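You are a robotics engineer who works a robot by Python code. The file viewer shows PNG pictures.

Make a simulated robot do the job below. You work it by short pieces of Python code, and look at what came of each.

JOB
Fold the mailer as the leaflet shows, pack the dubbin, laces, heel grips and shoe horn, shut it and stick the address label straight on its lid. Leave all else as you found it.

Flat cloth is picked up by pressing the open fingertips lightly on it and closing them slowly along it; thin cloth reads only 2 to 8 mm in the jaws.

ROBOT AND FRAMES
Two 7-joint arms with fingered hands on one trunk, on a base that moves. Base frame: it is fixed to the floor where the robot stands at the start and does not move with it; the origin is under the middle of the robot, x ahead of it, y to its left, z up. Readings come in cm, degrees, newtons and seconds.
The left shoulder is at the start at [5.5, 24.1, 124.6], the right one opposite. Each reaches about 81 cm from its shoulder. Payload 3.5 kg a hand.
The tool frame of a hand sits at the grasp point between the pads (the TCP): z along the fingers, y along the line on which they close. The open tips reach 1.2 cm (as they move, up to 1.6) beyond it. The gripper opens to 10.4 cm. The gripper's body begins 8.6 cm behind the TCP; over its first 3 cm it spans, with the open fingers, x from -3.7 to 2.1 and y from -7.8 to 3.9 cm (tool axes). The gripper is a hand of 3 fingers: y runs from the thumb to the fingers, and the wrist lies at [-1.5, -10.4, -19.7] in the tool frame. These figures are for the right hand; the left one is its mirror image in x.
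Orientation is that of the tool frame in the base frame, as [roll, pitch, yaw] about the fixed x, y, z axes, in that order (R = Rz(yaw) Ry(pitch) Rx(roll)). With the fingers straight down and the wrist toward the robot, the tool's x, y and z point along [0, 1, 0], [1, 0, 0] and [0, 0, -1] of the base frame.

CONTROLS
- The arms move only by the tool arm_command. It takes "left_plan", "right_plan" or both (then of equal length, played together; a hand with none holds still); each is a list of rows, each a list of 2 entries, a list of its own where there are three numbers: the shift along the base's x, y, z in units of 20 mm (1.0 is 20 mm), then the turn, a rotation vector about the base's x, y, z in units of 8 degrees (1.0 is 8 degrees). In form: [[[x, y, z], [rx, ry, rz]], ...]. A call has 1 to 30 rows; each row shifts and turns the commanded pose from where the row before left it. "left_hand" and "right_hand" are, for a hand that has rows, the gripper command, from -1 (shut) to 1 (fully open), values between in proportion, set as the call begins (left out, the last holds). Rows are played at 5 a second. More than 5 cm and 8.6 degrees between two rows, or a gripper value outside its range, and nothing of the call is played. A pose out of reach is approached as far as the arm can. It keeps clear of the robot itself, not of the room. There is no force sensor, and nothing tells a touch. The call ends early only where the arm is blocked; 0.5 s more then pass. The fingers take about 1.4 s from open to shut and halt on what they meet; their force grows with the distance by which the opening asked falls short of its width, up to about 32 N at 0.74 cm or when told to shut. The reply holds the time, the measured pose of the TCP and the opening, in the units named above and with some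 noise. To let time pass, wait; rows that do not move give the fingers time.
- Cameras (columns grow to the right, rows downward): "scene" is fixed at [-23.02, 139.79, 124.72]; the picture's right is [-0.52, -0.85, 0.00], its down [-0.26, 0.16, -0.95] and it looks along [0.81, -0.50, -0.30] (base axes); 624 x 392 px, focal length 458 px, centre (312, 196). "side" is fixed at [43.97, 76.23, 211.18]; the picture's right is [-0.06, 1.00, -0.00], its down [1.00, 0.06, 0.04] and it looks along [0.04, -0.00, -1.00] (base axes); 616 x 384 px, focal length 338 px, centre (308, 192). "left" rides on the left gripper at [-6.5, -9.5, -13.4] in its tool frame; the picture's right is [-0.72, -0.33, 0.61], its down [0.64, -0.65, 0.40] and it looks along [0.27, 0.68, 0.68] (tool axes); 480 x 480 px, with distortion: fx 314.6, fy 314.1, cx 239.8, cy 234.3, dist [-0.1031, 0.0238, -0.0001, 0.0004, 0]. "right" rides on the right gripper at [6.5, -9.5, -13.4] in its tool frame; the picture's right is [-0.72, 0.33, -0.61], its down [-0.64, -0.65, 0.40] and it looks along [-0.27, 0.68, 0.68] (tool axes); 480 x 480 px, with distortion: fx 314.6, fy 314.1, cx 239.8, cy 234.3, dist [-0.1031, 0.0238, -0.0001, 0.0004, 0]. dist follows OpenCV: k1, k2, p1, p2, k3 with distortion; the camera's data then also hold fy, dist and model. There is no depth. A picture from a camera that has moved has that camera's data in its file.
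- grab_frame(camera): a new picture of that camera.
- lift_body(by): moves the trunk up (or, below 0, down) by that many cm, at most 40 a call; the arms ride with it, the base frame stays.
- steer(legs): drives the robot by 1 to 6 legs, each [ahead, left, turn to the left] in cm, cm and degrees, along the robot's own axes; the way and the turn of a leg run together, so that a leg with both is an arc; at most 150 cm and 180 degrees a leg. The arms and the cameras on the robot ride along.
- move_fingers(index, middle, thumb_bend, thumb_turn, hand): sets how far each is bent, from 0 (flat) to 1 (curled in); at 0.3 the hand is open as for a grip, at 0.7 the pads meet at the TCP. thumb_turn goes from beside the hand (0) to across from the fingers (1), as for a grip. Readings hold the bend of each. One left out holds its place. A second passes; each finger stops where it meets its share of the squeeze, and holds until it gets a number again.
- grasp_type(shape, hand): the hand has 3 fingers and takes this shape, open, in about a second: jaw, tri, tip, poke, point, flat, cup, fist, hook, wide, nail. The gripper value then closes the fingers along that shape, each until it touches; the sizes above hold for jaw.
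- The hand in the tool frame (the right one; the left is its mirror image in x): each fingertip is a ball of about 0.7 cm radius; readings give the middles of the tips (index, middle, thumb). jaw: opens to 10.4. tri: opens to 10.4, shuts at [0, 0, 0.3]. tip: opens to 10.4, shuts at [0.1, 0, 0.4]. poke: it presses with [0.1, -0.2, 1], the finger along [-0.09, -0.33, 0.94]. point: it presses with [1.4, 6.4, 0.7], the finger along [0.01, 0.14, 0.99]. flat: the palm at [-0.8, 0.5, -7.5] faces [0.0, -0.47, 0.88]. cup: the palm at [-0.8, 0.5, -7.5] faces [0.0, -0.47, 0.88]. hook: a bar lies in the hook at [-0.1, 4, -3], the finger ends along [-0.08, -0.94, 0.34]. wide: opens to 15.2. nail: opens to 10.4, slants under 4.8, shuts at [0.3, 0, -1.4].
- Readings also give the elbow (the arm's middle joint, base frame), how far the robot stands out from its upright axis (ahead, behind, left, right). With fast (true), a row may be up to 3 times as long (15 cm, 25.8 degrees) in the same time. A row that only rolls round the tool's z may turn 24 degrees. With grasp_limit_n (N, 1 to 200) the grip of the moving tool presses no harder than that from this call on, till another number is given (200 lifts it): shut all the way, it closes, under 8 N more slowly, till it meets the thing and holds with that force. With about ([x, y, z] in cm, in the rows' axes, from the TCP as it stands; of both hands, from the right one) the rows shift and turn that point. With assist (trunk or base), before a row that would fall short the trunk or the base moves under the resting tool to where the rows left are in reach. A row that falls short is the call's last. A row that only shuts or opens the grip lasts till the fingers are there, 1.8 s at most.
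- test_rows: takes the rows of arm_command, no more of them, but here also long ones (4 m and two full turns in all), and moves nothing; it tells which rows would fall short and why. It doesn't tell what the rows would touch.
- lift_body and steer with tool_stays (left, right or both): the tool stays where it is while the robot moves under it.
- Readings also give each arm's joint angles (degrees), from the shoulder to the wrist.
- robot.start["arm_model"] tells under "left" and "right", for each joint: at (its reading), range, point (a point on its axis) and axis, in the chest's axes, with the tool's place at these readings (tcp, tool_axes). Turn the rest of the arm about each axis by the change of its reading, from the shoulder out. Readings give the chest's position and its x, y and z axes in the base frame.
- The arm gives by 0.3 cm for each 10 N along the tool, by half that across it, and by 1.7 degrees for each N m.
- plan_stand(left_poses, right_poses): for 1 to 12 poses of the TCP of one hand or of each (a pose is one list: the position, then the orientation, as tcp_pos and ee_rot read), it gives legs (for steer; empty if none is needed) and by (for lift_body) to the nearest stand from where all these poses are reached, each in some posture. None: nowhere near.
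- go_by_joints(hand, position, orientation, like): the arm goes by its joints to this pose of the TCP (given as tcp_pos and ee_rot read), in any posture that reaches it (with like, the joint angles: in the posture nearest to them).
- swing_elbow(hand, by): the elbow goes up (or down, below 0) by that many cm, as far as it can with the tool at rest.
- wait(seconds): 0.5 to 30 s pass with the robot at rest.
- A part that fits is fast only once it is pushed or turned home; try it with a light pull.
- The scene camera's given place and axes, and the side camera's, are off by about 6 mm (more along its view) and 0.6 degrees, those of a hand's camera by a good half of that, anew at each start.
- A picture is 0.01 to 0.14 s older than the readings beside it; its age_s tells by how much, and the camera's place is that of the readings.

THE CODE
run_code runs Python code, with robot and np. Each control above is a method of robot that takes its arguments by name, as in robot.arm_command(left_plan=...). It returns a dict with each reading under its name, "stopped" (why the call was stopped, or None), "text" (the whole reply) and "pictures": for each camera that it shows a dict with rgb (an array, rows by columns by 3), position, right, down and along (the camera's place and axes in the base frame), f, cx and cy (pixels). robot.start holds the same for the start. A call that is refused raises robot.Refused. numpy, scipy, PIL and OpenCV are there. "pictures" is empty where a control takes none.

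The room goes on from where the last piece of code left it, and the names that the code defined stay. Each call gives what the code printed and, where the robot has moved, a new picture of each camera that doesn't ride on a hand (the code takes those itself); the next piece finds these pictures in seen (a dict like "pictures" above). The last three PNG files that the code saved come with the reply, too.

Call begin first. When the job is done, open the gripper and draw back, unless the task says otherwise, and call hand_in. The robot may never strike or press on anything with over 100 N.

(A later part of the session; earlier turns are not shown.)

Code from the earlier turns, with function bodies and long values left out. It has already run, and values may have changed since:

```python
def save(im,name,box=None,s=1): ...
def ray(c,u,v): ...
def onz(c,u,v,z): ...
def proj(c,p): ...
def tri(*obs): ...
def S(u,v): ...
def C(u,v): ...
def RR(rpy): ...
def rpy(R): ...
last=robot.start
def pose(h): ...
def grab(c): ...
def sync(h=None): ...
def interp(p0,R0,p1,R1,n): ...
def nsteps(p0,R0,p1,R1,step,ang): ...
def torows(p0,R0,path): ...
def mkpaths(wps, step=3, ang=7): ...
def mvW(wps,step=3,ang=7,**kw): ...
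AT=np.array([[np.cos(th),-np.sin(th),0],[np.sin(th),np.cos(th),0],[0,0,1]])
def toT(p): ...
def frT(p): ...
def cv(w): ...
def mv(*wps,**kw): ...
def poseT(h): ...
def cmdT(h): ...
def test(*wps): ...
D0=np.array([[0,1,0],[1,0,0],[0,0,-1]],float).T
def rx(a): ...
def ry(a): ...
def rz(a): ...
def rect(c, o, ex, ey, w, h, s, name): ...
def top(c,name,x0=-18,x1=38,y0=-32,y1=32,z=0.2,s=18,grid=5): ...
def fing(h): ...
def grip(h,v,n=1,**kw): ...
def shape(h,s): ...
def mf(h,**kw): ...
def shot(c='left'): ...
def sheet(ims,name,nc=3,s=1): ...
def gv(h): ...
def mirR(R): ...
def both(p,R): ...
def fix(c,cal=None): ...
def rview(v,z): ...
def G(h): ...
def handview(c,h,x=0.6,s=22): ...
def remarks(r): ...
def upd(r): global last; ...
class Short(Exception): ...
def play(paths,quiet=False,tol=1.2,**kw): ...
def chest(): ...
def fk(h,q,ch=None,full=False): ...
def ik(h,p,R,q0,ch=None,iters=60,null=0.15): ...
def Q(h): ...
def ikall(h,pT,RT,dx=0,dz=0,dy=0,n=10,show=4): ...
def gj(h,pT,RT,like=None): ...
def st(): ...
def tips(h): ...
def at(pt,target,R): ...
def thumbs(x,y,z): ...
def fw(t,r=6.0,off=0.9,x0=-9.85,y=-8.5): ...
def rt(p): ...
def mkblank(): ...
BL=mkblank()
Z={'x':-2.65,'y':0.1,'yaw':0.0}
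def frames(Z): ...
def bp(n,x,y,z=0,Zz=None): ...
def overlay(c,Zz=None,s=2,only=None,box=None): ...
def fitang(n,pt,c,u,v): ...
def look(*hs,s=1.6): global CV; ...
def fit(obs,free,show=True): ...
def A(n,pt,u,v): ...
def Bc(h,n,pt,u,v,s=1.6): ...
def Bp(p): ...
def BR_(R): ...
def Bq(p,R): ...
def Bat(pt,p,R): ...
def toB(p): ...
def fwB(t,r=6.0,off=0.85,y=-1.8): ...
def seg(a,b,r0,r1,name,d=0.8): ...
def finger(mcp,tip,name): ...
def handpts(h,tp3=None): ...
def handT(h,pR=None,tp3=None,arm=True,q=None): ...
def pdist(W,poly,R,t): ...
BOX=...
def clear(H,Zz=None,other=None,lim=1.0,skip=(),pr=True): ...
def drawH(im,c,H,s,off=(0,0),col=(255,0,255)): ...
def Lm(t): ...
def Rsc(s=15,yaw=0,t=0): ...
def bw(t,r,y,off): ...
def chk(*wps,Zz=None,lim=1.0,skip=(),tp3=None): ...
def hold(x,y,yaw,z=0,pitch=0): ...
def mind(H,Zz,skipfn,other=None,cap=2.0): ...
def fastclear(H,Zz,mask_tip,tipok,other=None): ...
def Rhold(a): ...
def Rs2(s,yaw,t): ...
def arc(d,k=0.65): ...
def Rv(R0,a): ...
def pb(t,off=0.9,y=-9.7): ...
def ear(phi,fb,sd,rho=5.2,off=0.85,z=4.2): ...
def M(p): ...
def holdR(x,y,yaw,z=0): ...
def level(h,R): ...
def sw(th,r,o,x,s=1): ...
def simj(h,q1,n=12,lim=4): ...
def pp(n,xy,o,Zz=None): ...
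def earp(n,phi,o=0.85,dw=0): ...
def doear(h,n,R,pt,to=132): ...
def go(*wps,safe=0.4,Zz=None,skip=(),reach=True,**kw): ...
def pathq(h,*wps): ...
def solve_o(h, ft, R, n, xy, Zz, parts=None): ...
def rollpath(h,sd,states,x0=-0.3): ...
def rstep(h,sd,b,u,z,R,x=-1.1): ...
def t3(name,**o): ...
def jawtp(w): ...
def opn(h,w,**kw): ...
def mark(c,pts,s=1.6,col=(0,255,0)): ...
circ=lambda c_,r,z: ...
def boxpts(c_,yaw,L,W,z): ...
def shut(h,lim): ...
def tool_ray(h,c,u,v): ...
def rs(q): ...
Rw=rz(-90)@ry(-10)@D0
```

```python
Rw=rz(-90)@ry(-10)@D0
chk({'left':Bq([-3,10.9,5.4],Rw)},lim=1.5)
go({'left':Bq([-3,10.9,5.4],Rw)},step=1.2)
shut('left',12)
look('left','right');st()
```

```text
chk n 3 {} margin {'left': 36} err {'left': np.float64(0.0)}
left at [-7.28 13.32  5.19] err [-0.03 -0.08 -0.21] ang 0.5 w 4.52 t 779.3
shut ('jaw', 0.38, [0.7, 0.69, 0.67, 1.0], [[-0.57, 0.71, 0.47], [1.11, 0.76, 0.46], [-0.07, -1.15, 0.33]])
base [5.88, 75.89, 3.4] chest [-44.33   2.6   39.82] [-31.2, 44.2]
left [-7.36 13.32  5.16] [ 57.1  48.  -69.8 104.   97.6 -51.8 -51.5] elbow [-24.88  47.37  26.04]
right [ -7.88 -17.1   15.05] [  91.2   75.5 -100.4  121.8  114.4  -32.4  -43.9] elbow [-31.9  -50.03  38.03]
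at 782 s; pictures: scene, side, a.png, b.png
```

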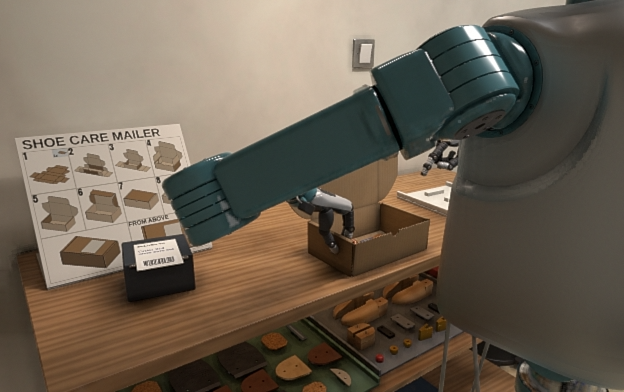

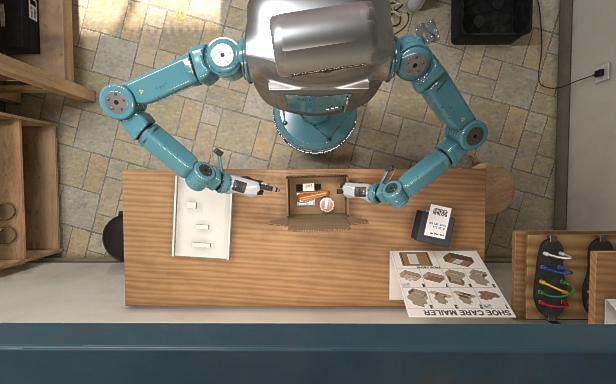

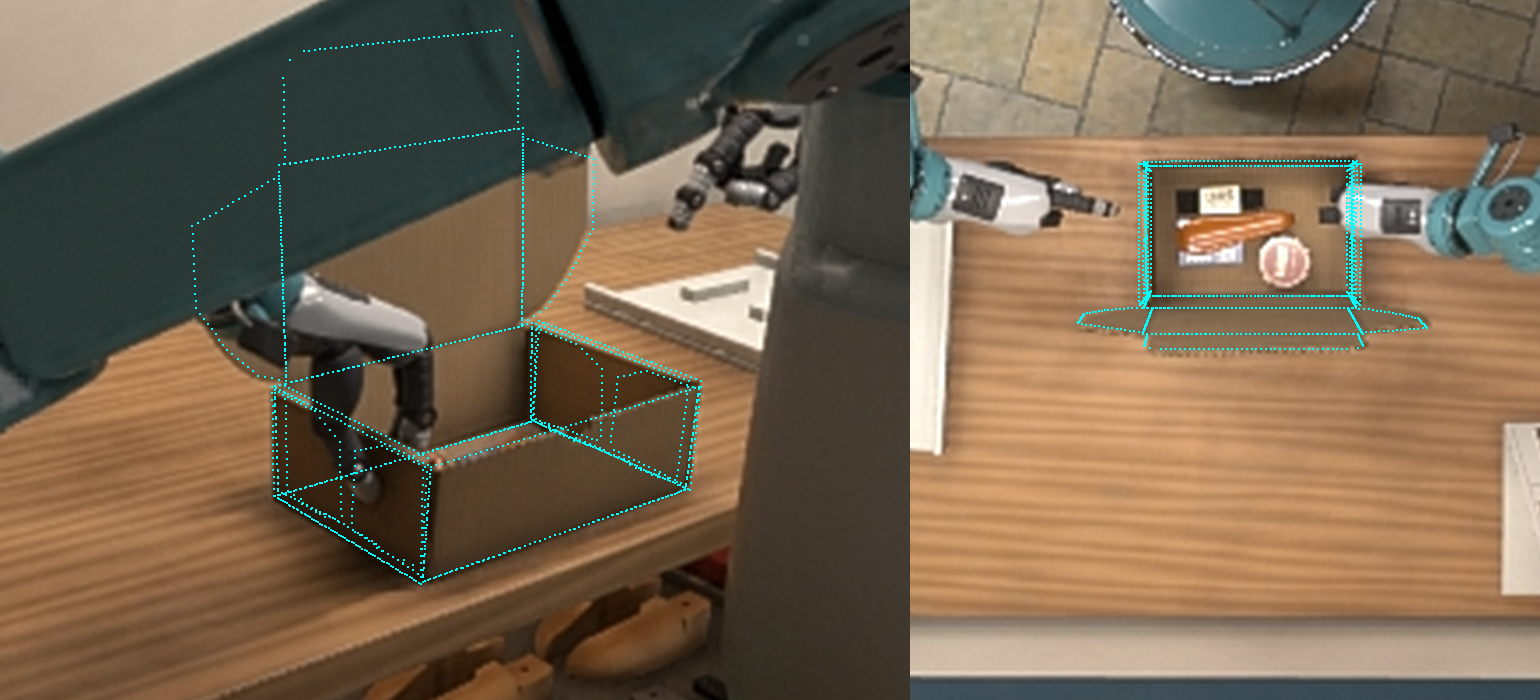

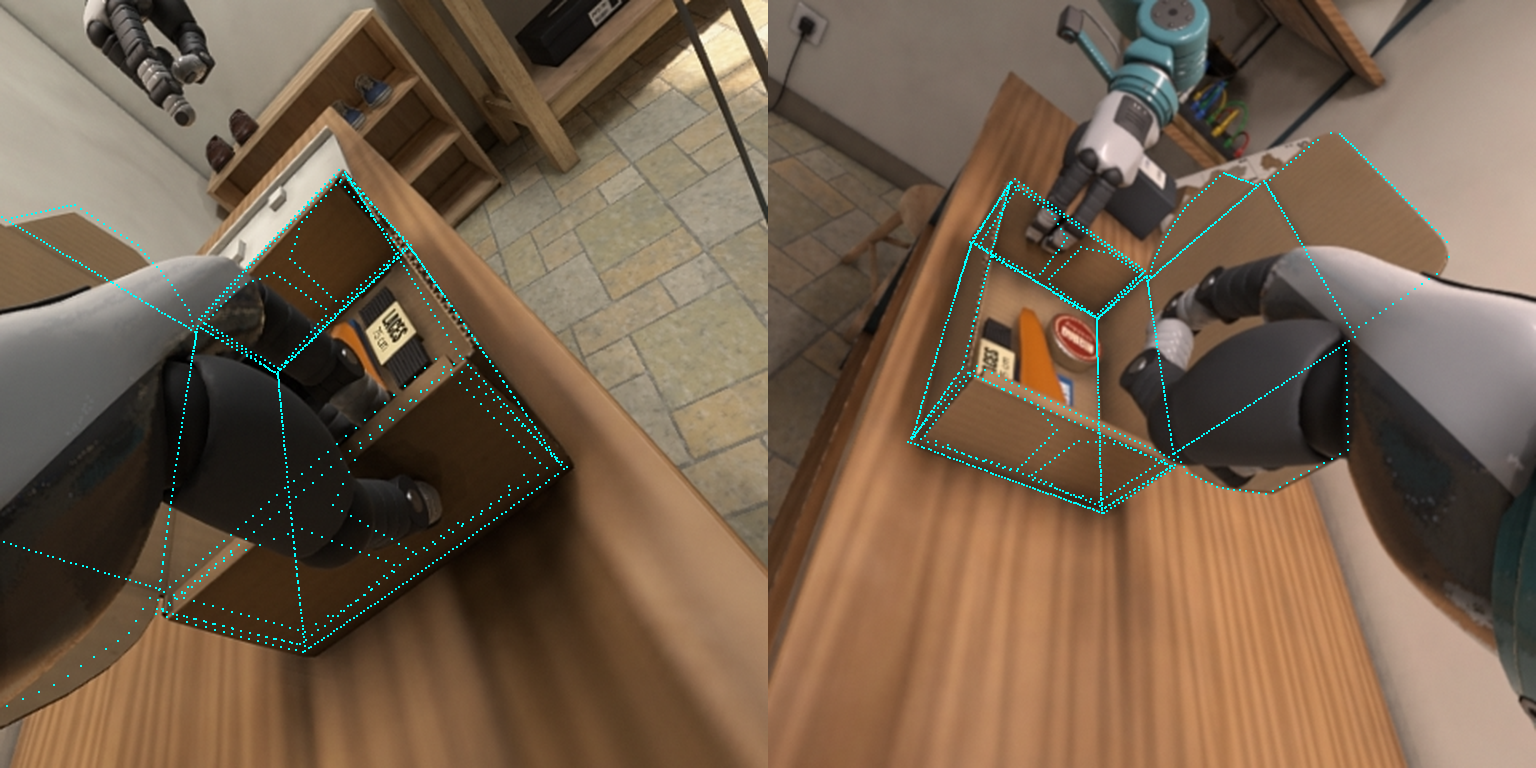

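```python
p,R=cmdT('left');mv({'left':(p+[0,0,-0.1],R)},step=0.3)
Rp=rz(92)@ry(-35)@D0
ip=np.array(last['right_fingertips'][0]);print(ip)
def flapR(a,o=0.85,r=5.2,xb=21.7,R=None,lid=None):
    Zz=dict(Z,dR=a)
    if lid is not None: Zz['lid']=lid
    return at(ip,pp('dR',(xb,-10.1-r),o,Zz),BR_(Rp if R is None else R)),Zz
for a in (0,20,45,70,90,115,130):
    pr,Zz=flapR(a);print(a,pr[0].round(1),toB(pr[0]+pr[1]@ip).round(1),end=' ')
    clear(handT('right',pr),Zz,handT('left'),lim=1.5)
pre=flapR(0,o=2.5,r=9.5)[0];pre1=flapR(0,o=2.5)[0]
mid=Bat(ip,[3,-22,15],Rp)
chk({'right':mid},{'right':pre},{'right':pre1},lim=1.5)
pathq('right',{'right':mid},{'right':pre},{'right':pre1},*[{'right':flapR(a)[0]} for a in (20,45,70,90,115)])
```

```text
left at [-7.36 13.32  5.16] err [-0.11 -0.08 -0.14] ang 0.4 w 0.38 t 782.6
[ 1.33  6.2  -0.05]
0 [  6.1 -17.8  10.9] [  8.9 -15.3  14.5]     {'idxT/dR': -0.1, 'idx2/dR': -0.1, 'idx1/dR': 0.3}
20 [  4.3 -17.8  11. ] [  7.1 -15.3  14.6]     {'idxT/dR': -0.0, 'idx2/dR': 0.3, 'idx1/dR': 0.8}
45 [  2.2 -16.9  11.2] [  5.  -14.4  14.8]     {'idxT/dR': -0.0, 'idx2/dR': 0.7, 'idx1/dR': 1.3}
70 [  0.7 -15.2  11.3] [  3.5 -12.7  14.9]     {'idxT/dR': -0.0, 'idx2/dR': 0.9}
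90 [  0.1 -13.5  11.3] [  2.8 -11.   14.9]     {'idxT/dR': -0.0, 'idx2/dR': 0.9}
115 [  0.2 -11.2  11.3] [ 3.  -8.7 14.9]     {'idxT/dR': -0.0, 'idx2/dR': 0.8}
130 [ 0.8 -9.9 11.3] [ 3.5 -7.4 14.8]     {'idxT/dR': -0.0, 'idx2/dR': 0.6, 'idx1/dR': 1.2}
chk n 9 {} margin {'right': 2} err {'right': np.float64(0.8)}
0 [ -5.8 -18.9  14.2] [ 81.  74. -92. 110. 134. -40. -70.] 0.0
2 [ -1.8 -22.6  12.3] [ 65.  62. -73.  80. 149. -66. -95.] 0.0
4 [  2.8 -23.7  11.2] [  63.   45.  -59.   49.  140.  -89. -101.] 0.0
6 [  7.8 -22.1  10.8] [  76.   22.  -53.    4.  125. -104. -114.] 0.8
8 [  7.8 -17.8  10.8] [  68.   26.  -44.   26.  121.  -94. -102.] 0.0
10 [  4.3 -17.8  11. ] [ 55.  34. -37.  52. 121. -88. -92.] 0.0
12 [  0.7 -15.2  11.3] [ 46.  38. -33.  71. 120. -81. -84.] 0.0
14 [  0.2 -11.2  11.3] [ 44.  35. -33.  76. 116. -77. -79.] 0.0
at 783 s; pictures: scene, side
```

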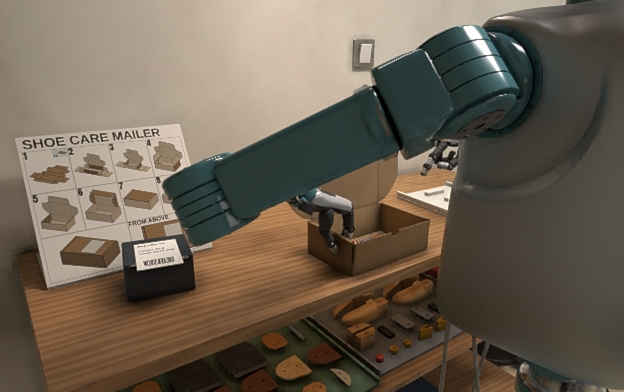

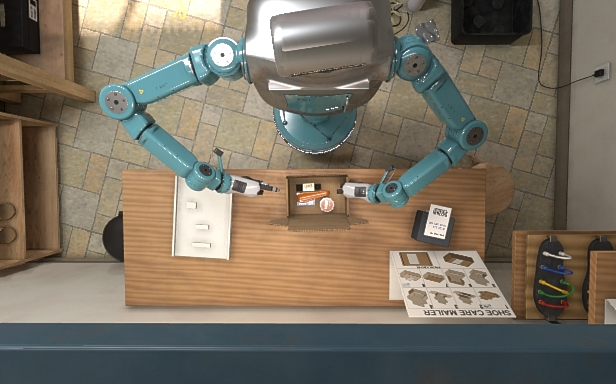

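```python
for yaw,pit,rol in [(92,35,0),(88,30,0),(85,25,0),(88,20,0),(80,20,0),(88,15,0),(85,25,-8),(85,25,8)]:
    R=rz(yaw)@ry(-pit)@rx(rol)@D0
    print(yaw,pit,rol)
    q=Q('right')
    for (a,o,r) in [(0,0.0,8.5),(0,2.0,8),(0,2.0,5.2),(0,0.85,5.2),(45,0.85,5.2),(115,0.85,5.2)]:
        pr,Zz=flapR(a,o,r,R=R);q,e,m=ik('right',frT(pr[0]),AT@pr[1],q,iters=40,null=0.1)
        print('   ',a,o,r,np.round(q),round(e,1),clear(handT('right',pr,q=q),Zz,handT('left'),lim=0.6,pr=False))
```

```text
92 35 0
    0 0.0 8.5 [  64.   36.  -51.   40.  131.  -92. -100.] 0.0 {}
    0 2.0 8 [  70.   25.  -39.   18.  115. -100. -106.] 0.0 {}
    0 2.0 5.2 [ 63.  25. -32.  32. 112. -96. -99.] 0.0 {}
    0 0.85 5.2 [ 59.  28. -30.  42. 112. -94. -94.] 0.0 {'idxT/dR': -0.1, 'idx2/dR': -0.1, 'idx1/dR': 0.3}
    45 0.85 5.2 [ 47.  34. -26.  63. 114. -89. -85.] 0.0 {'idxT/dR': -0.0}
    115 0.85 5.2 [ 42.  32. -26.  76. 111. -81. -78.] 0.0 {'idxT/dR': -0.0}
88 30 0
    0 0.0 8.5 [ 62.  43. -54.  55. 132. -81. -93.] 0.0 {}
    0 2.0 8 [ 62.  35. -41.  45. 119. -88. -93.] 0.0 {}
    0 2.0 5.2 [ 58.  32. -35.  50. 113. -86. -88.] 0.0 {}
    0 0.85 5.2 [ 54.  33. -31.  56. 111. -86. -85.] 0.0 {'idxT/dR': -0.1, 'idx2/dR': -0.2, 'idx1/dR': -0.0}
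    45 0.85 5.2 [ 45.  38. -27.  73. 112. -82. -78.] 0.0 {'idxT/dR': -0.0, 'idx2/dR': 0.5}
    115 0.85 5.2 [ 41.  36. -28.  85. 107. -75. -70.] 0.0 {'idxT/dR': -0.0}
85 25 0
    0 0.0 8.5 [ 63.  48. -59.  64. 131. -74. -87.] 0.0 {}
    0 2.0 8 [ 61.  40. -45.  56. 119. -81. -85.] 0.0 {}
    0 2.0 5.2 [ 57.  37. -39.  60. 112. -80. -81.] 0.0 {}
    0 0.85 5.2 [ 54.  38. -35.  65. 110. -81. -78.] 0.0 {'idxT/dR': -0.1, 'idx2/dR': -0.3, 'idx1/dR': -0.2}
    45 0.85 5.2 [ 45.  42. -31.  80. 109. -77. -72.] 0.0 {'idxT/dR': -0.0, 'idx2/dR': 0.4}
    115 0.85 5.2 [ 42.  40. -32.  91. 104. -71. -63.] 0.0 {'idxT/dR': -0.0}
88 20 0
    0 0.0 8.5 [ 69.  47. -64.  63. 128. -76. -86.] 0.0 {}
    0 2.0 8 [ 66.  40. -51.  54. 118. -83. -85.] 0.0 {}
    0 2.0 5.2 [ 63.  37. -46.  58. 112. -82. -80.] 0.0 {}
    0 0.85 5.2 [ 60.  38. -42.  64. 110. -82. -78.] 0.0 {'idxT/dR': -0.1, 'idx2/dR': -0.2, 'idx1/dR': -0.3}
    45 0.85 5.2 [ 52.  44. -38.  79. 110. -78. -71.] 0.0 {'idxT/dR': -0.0, 'idx2/dR': 0.3}
    115 0.85 5.2 [ 49.  41. -40.  90. 105. -72. -62.] 0.0 {'idxT/dR': -0.0, 'idx2/dR': 0.5}
80 20 0
    0 0.0 8.5 [ 66.  54. -65.  74. 129. -64. -79.] 0.0 {}
    0 2.0 8 [ 61.  47. -51.  68. 119. -72. -76.] 0.0 {}
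    0 2.0 5.2 [ 57.  43. -44.  71. 111. -72. -71.] 0.0 {}
    0 0.85 5.2 [ 53.  43. -39.  75. 108. -73. -69.] 0.0 {'idxT/dR': -0.1, 'idx2/dR': -0.4, 'idx1/dR': -0.5}
    45 0.85 5.2 [ 46.  48. -35.  89. 107. -70. -63.] 0.0 {'idxT/dR': -0.0, 'idx2/dR': 0.3, 'idx1/dR': 0.5}
    115 0.85 5.2 [ 44.  45. -37.  98. 100. -64. -53.] 0.0 {'idxT/dR': -0.0, 'idx2/dR': 0.5}
88 15 0
    0 0.0 8.5 [ 73.  48. -68.  66. 126. -74. -82.] 0.0 {}
    0 2.0 8 [ 69.  41. -57.  58. 117. -81. -81.] 0.0 {}
    0 2.0 5.2 [ 67.  39. -51.  62. 111. -80. -77.] 0.0 {}
    0 0.85 5.2 [ 63.  40. -48.  67. 109. -80. -74.] 0.0 {'idxT/dR': -0.1, 'idx2/dR': -0.3, 'idx1/dR': -0.3}
    45 0.85 5.2 [ 57.  46. -45.  82. 109. -76. -67.] 0.0 {'idxT/dR': -0.0, 'idx2/dR': 0.2, 'idx1/dR': 0.5}
    115 0.85 5.2 [ 55.  43. -46.  91. 103. -71. -58.] 0.0 {'idxT/dR': -0.0, 'idx2/dR': 0.3}
85 25 -8
    0 0.0 8.5 [ 60.  54. -58.  74. 131. -63. -89.] 0.0 {}
    0 2.0 8 [ 55.  46. -43.  68. 119. -71. -86.] 0.0 {}
    0 2.0 5.2 [ 51.  41. -36.  72. 111. -71. -81.] 0.0 {'idx2/dR': 0.4, 'idx1/dR': 0.3}
    0 0.85 5.2 [ 47.  41. -31.  76. 108. -72. -78.] 0.0 {'idxT/dR': -0.2, 'idx2/dR': -0.6, 'idx1/dR': -0.6}
    45 0.85 5.2 [ 39.  45. -26.  89. 106. -70. -73.] 0.0 {'idxT/dR': -0.0, 'idx2/dR': 0.2, 'idx1/dR': 0.5}
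    115 0.85 5.2 [ 37.  42. -29.  99.  99. -64. -63.] 0.0 {'idxT/dR': -0.0}
85 25 8
    0 0.0 8.5 [ 67.  41. -60.  51. 130. -85. -86.] 0.0 {}
    0 2.0 8 [ 67.  33. -48.  40. 118. -91. -87.] 0.0 {}
    0 2.0 5.2 [ 64.  31. -42.  46. 113. -89. -82.] 0.0 {}
    0 0.85 5.2 [ 60.  33. -39.  52. 112. -89. -79.] 0.0 {'idxT/dR': -0.0, 'idx2/dR': 0.0, 'idx1/dR': 0.2}
    45 0.85 5.2 [ 51.  39. -35.  71. 113. -84. -72.] 0.0 {'idxT/dR': -0.0, 'idx2/dR': 0.6}
    115 0.85 5.2 [ 47.  37. -36.  82. 109. -77. -63.] 0.0 {'idxT/dR': -0.0, 'idx2/dR': 0.5}
at 783 s; pictures: none, as the robot has not moved
```

```python
Rp=rz(88)@ry(-30)@D0
w0=flapR(0,-3.5,8.8)[0];w1=flapR(0,2.0,8.5)[0];w2=flapR(0,2.0,5.2)[0]
chk({'right':w0},{'right':w1},{'right':w2},lim=1.5)
go({'right':w0},{'right':w1},{'right':w2},step=2)
look('left','right');st()
```

```text
chk n 8 {'r:idxT/dR': (1.4, 7), 'r:idx2/dR': (1.4, 7), 'r:idx1/dR': (1.4, 7)} margin {'right': 20} err {'right': np.float64(0.0)}
right at [  6.97 -18.24  11.36] err [ 0.05 -0.05  0.05] ang 0.3 w 9.61 t 785.9
base [5.88, 75.89, 3.4] chest [-44.35   2.59  39.88] [-31.2, 44.2]
left [-7.38 13.29  5.1 ] [ 57.   47.9 -69.8 103.8  97.6 -51.8 -51.8] elbow [-24.88  47.37  26.04]
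right [  6.97 -18.24  11.36] [ 69.   39.1 -66.5  49.7 138.8 -77.1 -95.4] elbow [-19.42 -38.76  28.93]
at 786 s; pictures: scene, side, a.png, b.png
```

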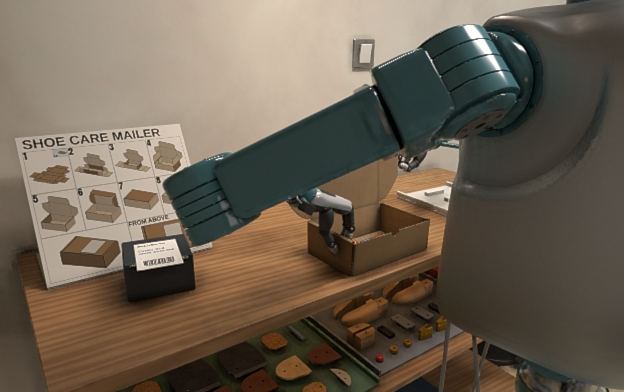

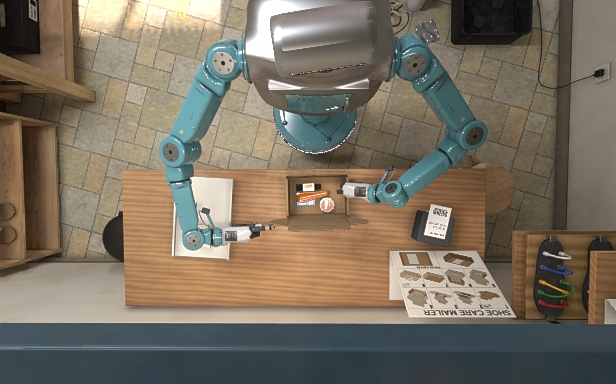

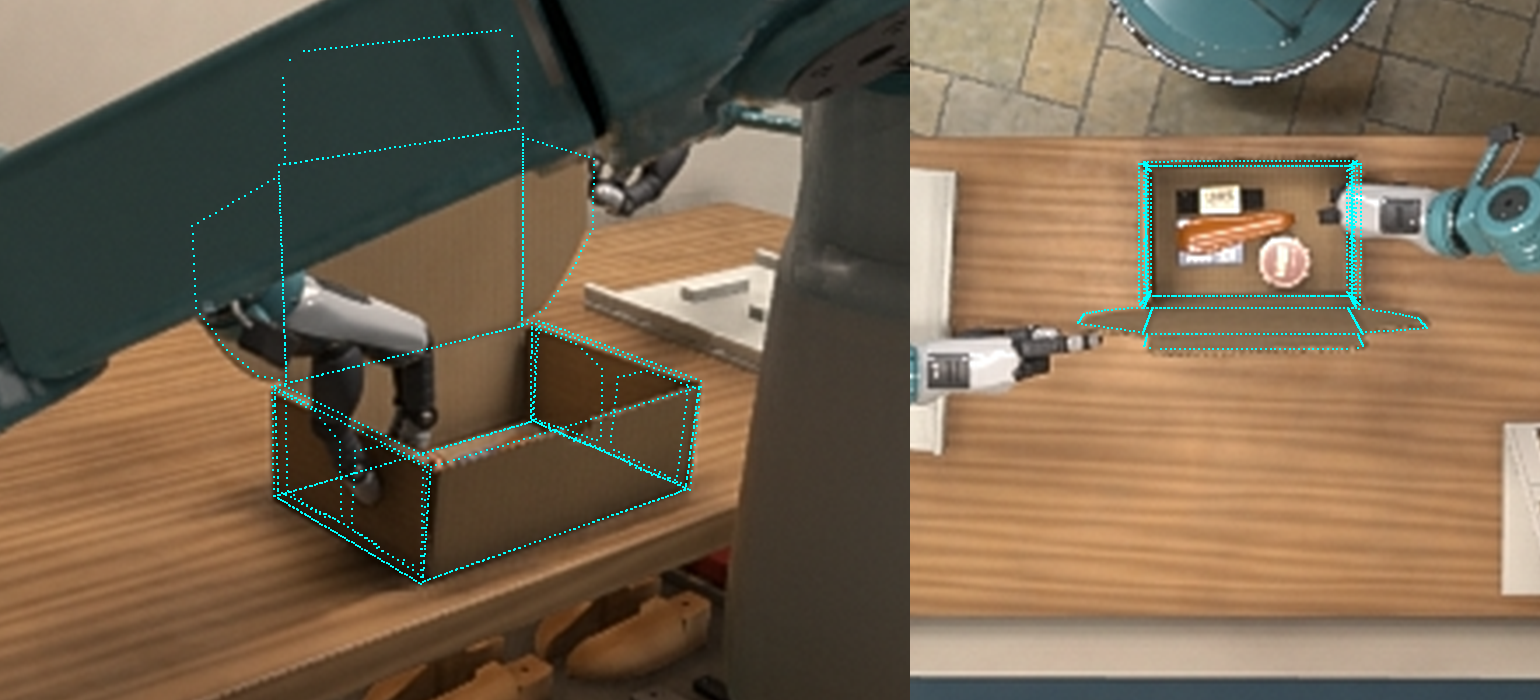

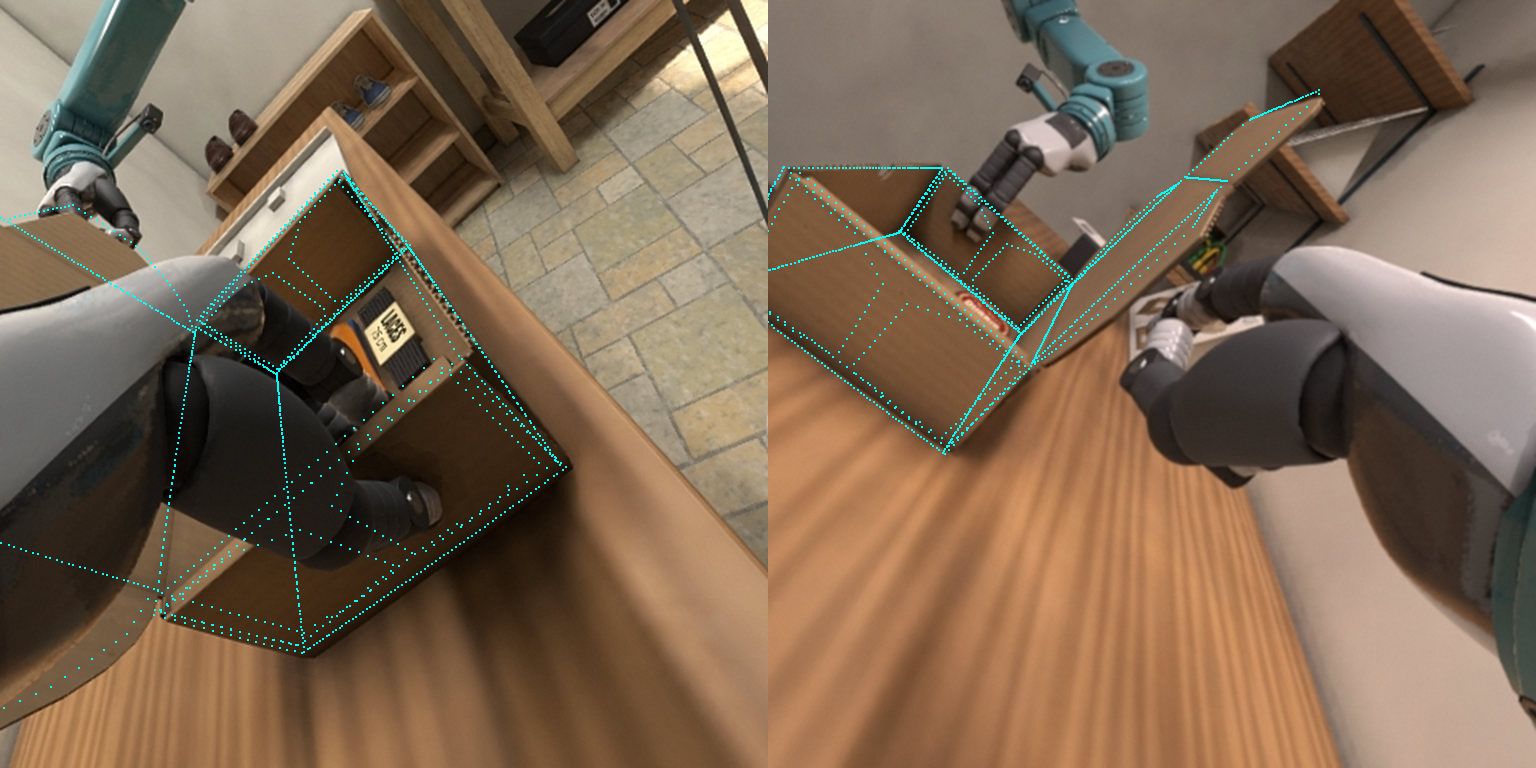

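```python
mv(*[{'right':flapR(a,o)[0]} for a,o in [(0,1.1),(10,1.0),(20,0.9),(30,0.85),(40,0.85),(50,0.85)]],step=0.6)
Z['dR']=50
look('left','right');st()
```

```text
right at [  1.56 -17.12  11.63] err [ 0.06 -0.13 -0.01] ang 0.2 w 9.61 t 788.8
base [5.88, 75.89, 3.4] chest [-44.34   2.6   39.86] [-31.2, 44.2]
left [-7.4  13.28  5.13] [ 57.   47.9 -69.8 103.9  97.6 -51.9 -51.7] elbow [-24.81  47.4   26.19]
right [  1.56 -17.12  11.63] [ 62.9  51.1 -66.5  74.7 139.7 -65.4 -89.7] elbow [-24.21 -43.23  28.69]
at 789 s; pictures: scene, side, a.png, b.png
```

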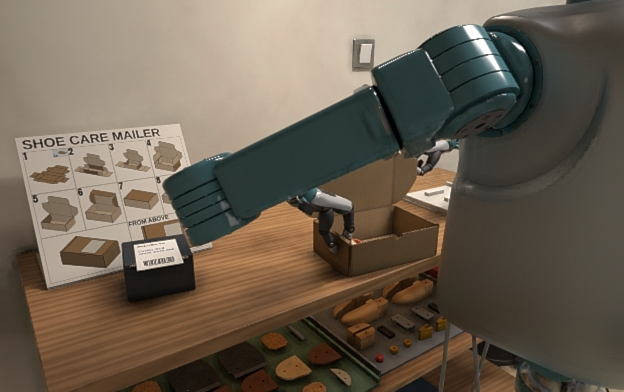

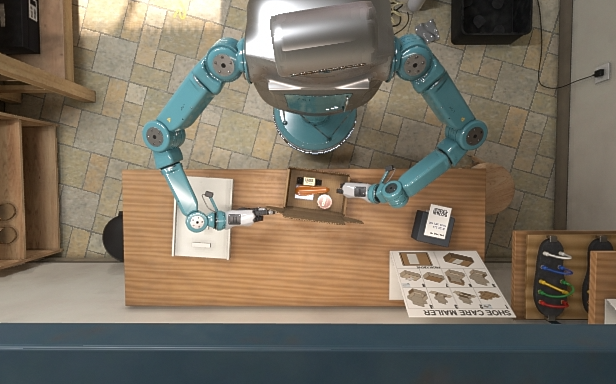

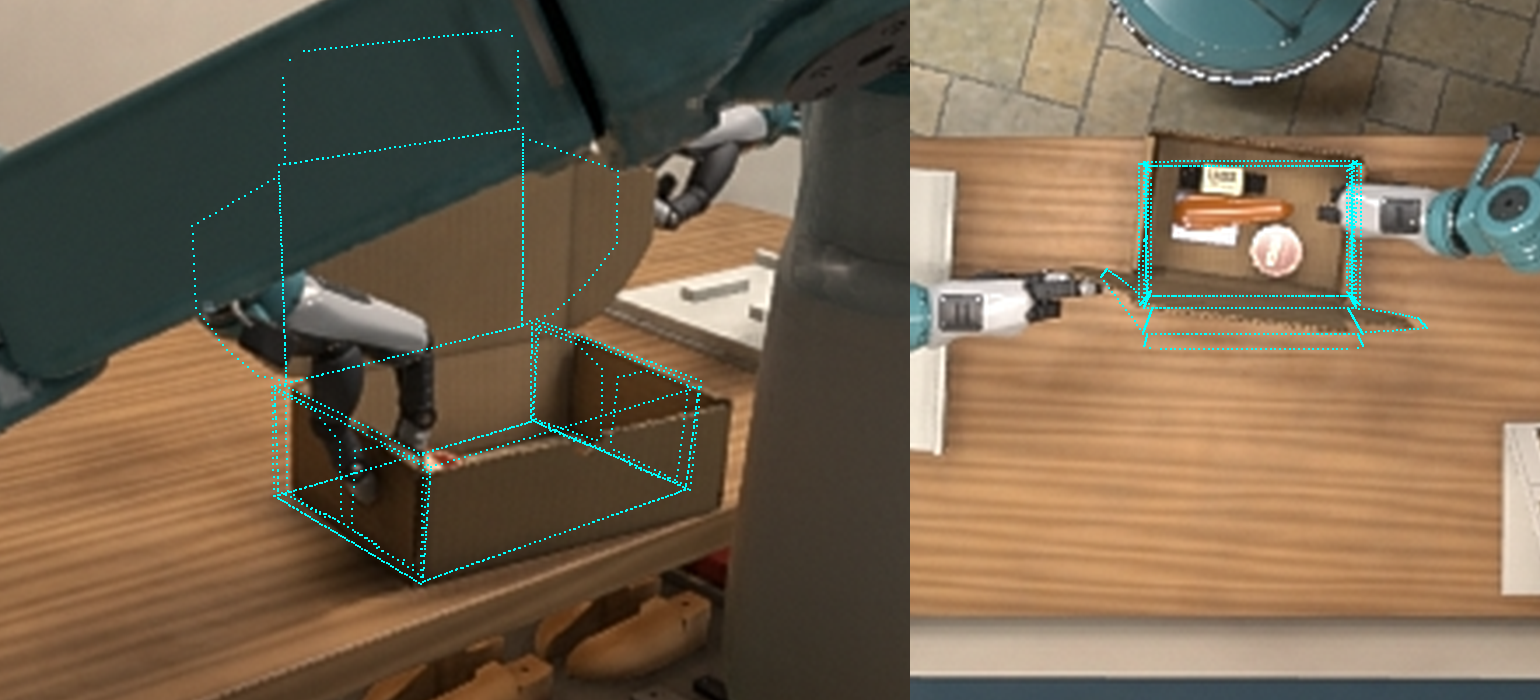

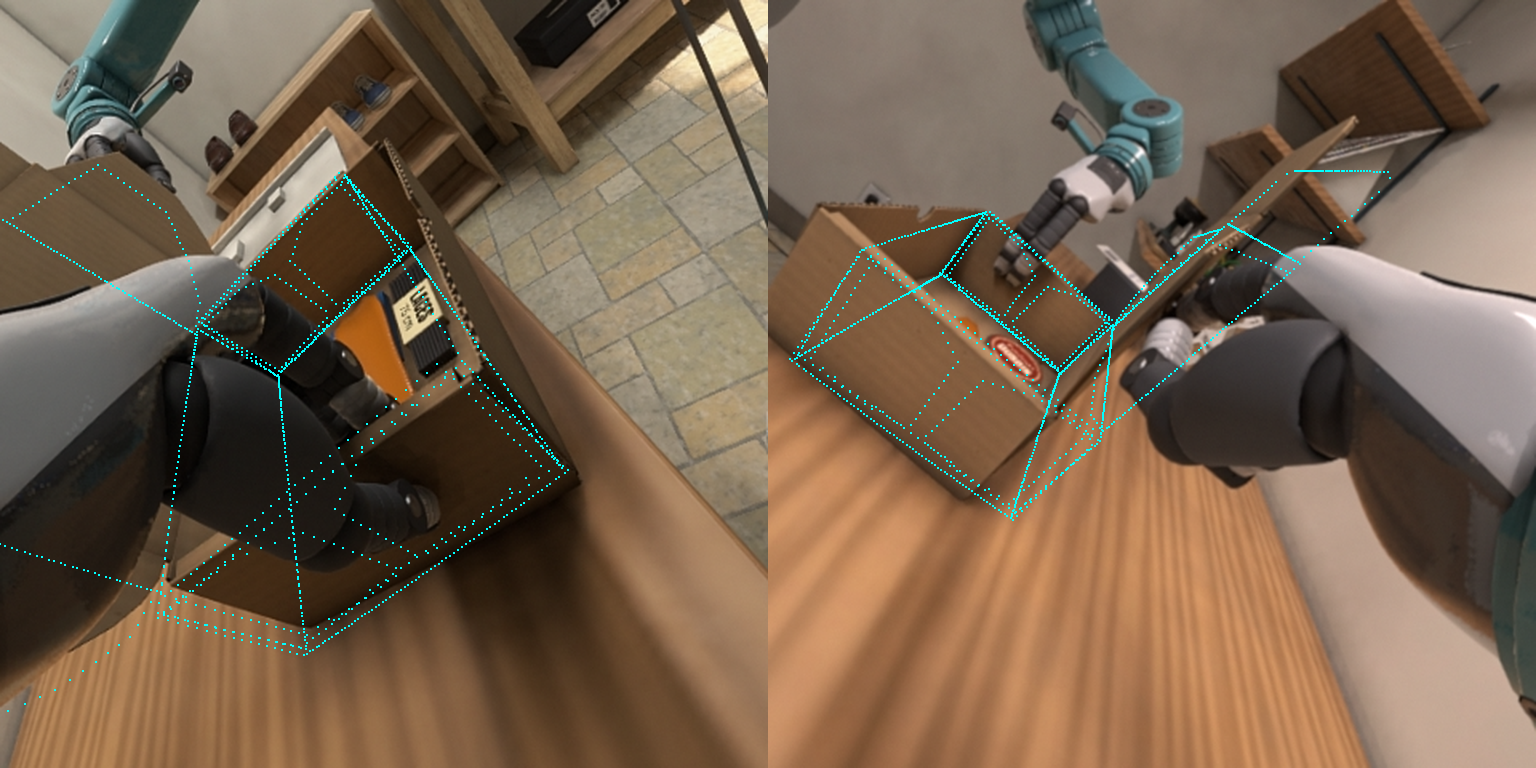

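```python
Z['dR']=4
mv(*[{'right':flapR(a,o)[0]} for a,o in [(35,0.85),(20,0.9),(0,1.1),(0,2.0)]],step=0.8)
look('left','right');st();print(fing('left'))
```

```text
right at [  7.1 -18.2  11.4] err [ 0.17 -0.01  0.09] ang 0.3 w 9.61 t 791.0
base [5.88, 75.89, 3.4] chest [-44.34   2.61  39.86] [-31.2, 44.2]
left [-7.39 13.29  5.1 ] [ 57.   47.9 -69.8 103.8  97.6 -51.9 -51.7] elbow [-24.81  47.4   26.19]
right [  7.1 -18.2  11.4] [ 68.6  38.8 -65.3  49.7 137.8 -77.4 -95.1] elbow [-19.59 -38.39  28.82]
('jaw', 0.52, [0.7, 0.7, 0.66, 1.0], [[-0.68, 0.66, 0.27], [1.27, 0.66, 0.39], [0.02, -1.32, 0.28]])
at 791 s; pictures: scene, side, a.png, b.png
```

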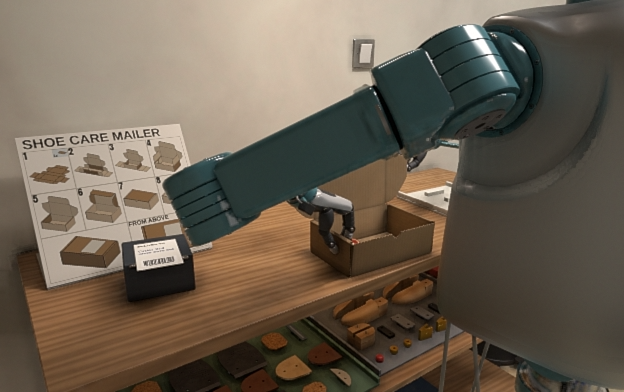

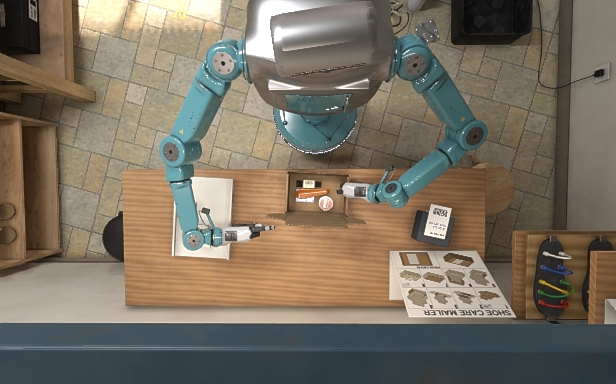

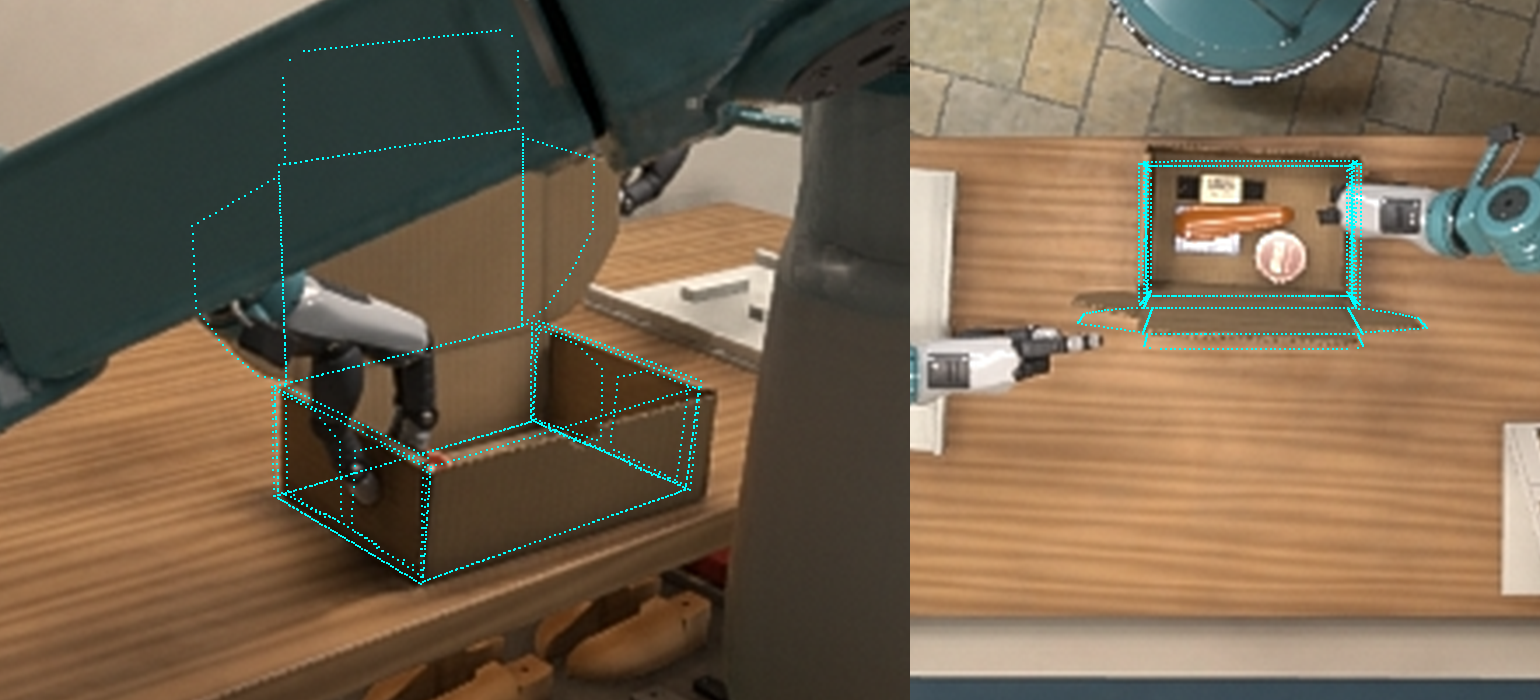

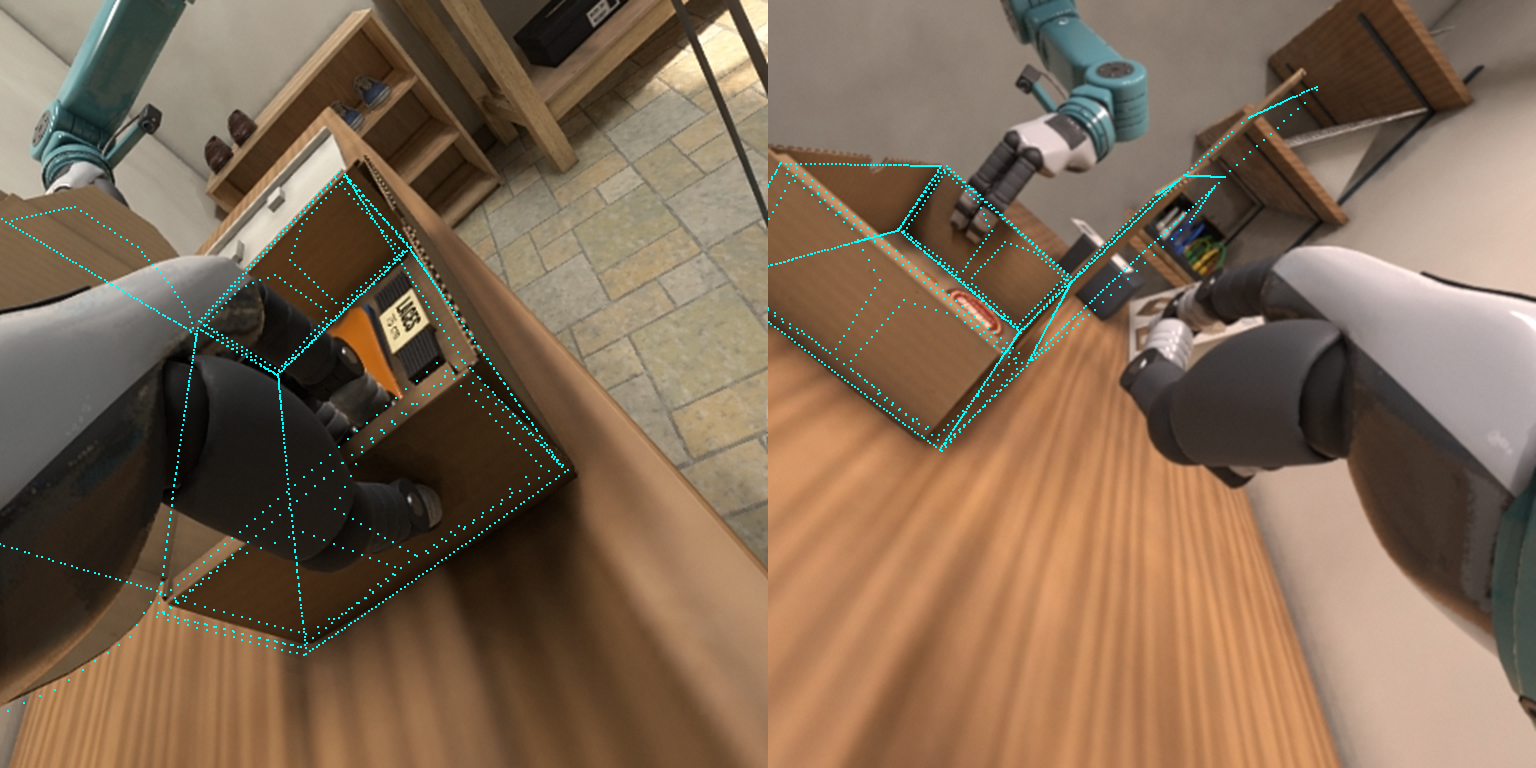

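```python
p,R=cmdT('left')
mv({'left':(p+[0,0,0.35],R)},step=0.3)
p,R=cmdT('left')
mv({'left':(p+[0.3,0,0],rz(7)@R)},step=0.3,ang=1.5)
opn('left',4.5)
p,R=cmdT('left');mv({'left':(p+[0,0,6.5],R)},step=1.5)
look('left','right');st();print(fing('left'))
```

```text
left at [-7.42 13.35  5.48] err [-0.17 -0.05 -0.17] ang 0.5 w 0.51 t 791.8
left at [-7.03 13.25  5.64] err [-0.08 -0.15 -0.01] ang 0.6 w 0.57 t 793.2
left at [-7.08 13.37 12.12] err [-0.13 -0.03 -0.03] ang 0.4 w 4.48 t 796.4
base [5.88, 75.89, 3.4] chest [-44.34   2.6   39.86] [-31.2, 44.2]
left [-7.08 13.37 12.12] [ 62.3  51.9 -66.3 113.7  93.7 -53.1 -33.9] elbow [-24.59  49.06  28.75]
right [  7.09 -18.24  11.36] [ 68.5  38.9 -65.3  49.8 137.8 -77.3 -95. ] elbow [-19.7  -38.41  28.74]
('jaw', 4.48, [0.53, 0.53, 0.53, 1.0], [[-0.65, 2.93, 0.45], [1.1, 3.09, 0.39], [0.0, -3.09, 0.28]])
at 796 s; pictures: scene, side, a.png, b.png
```

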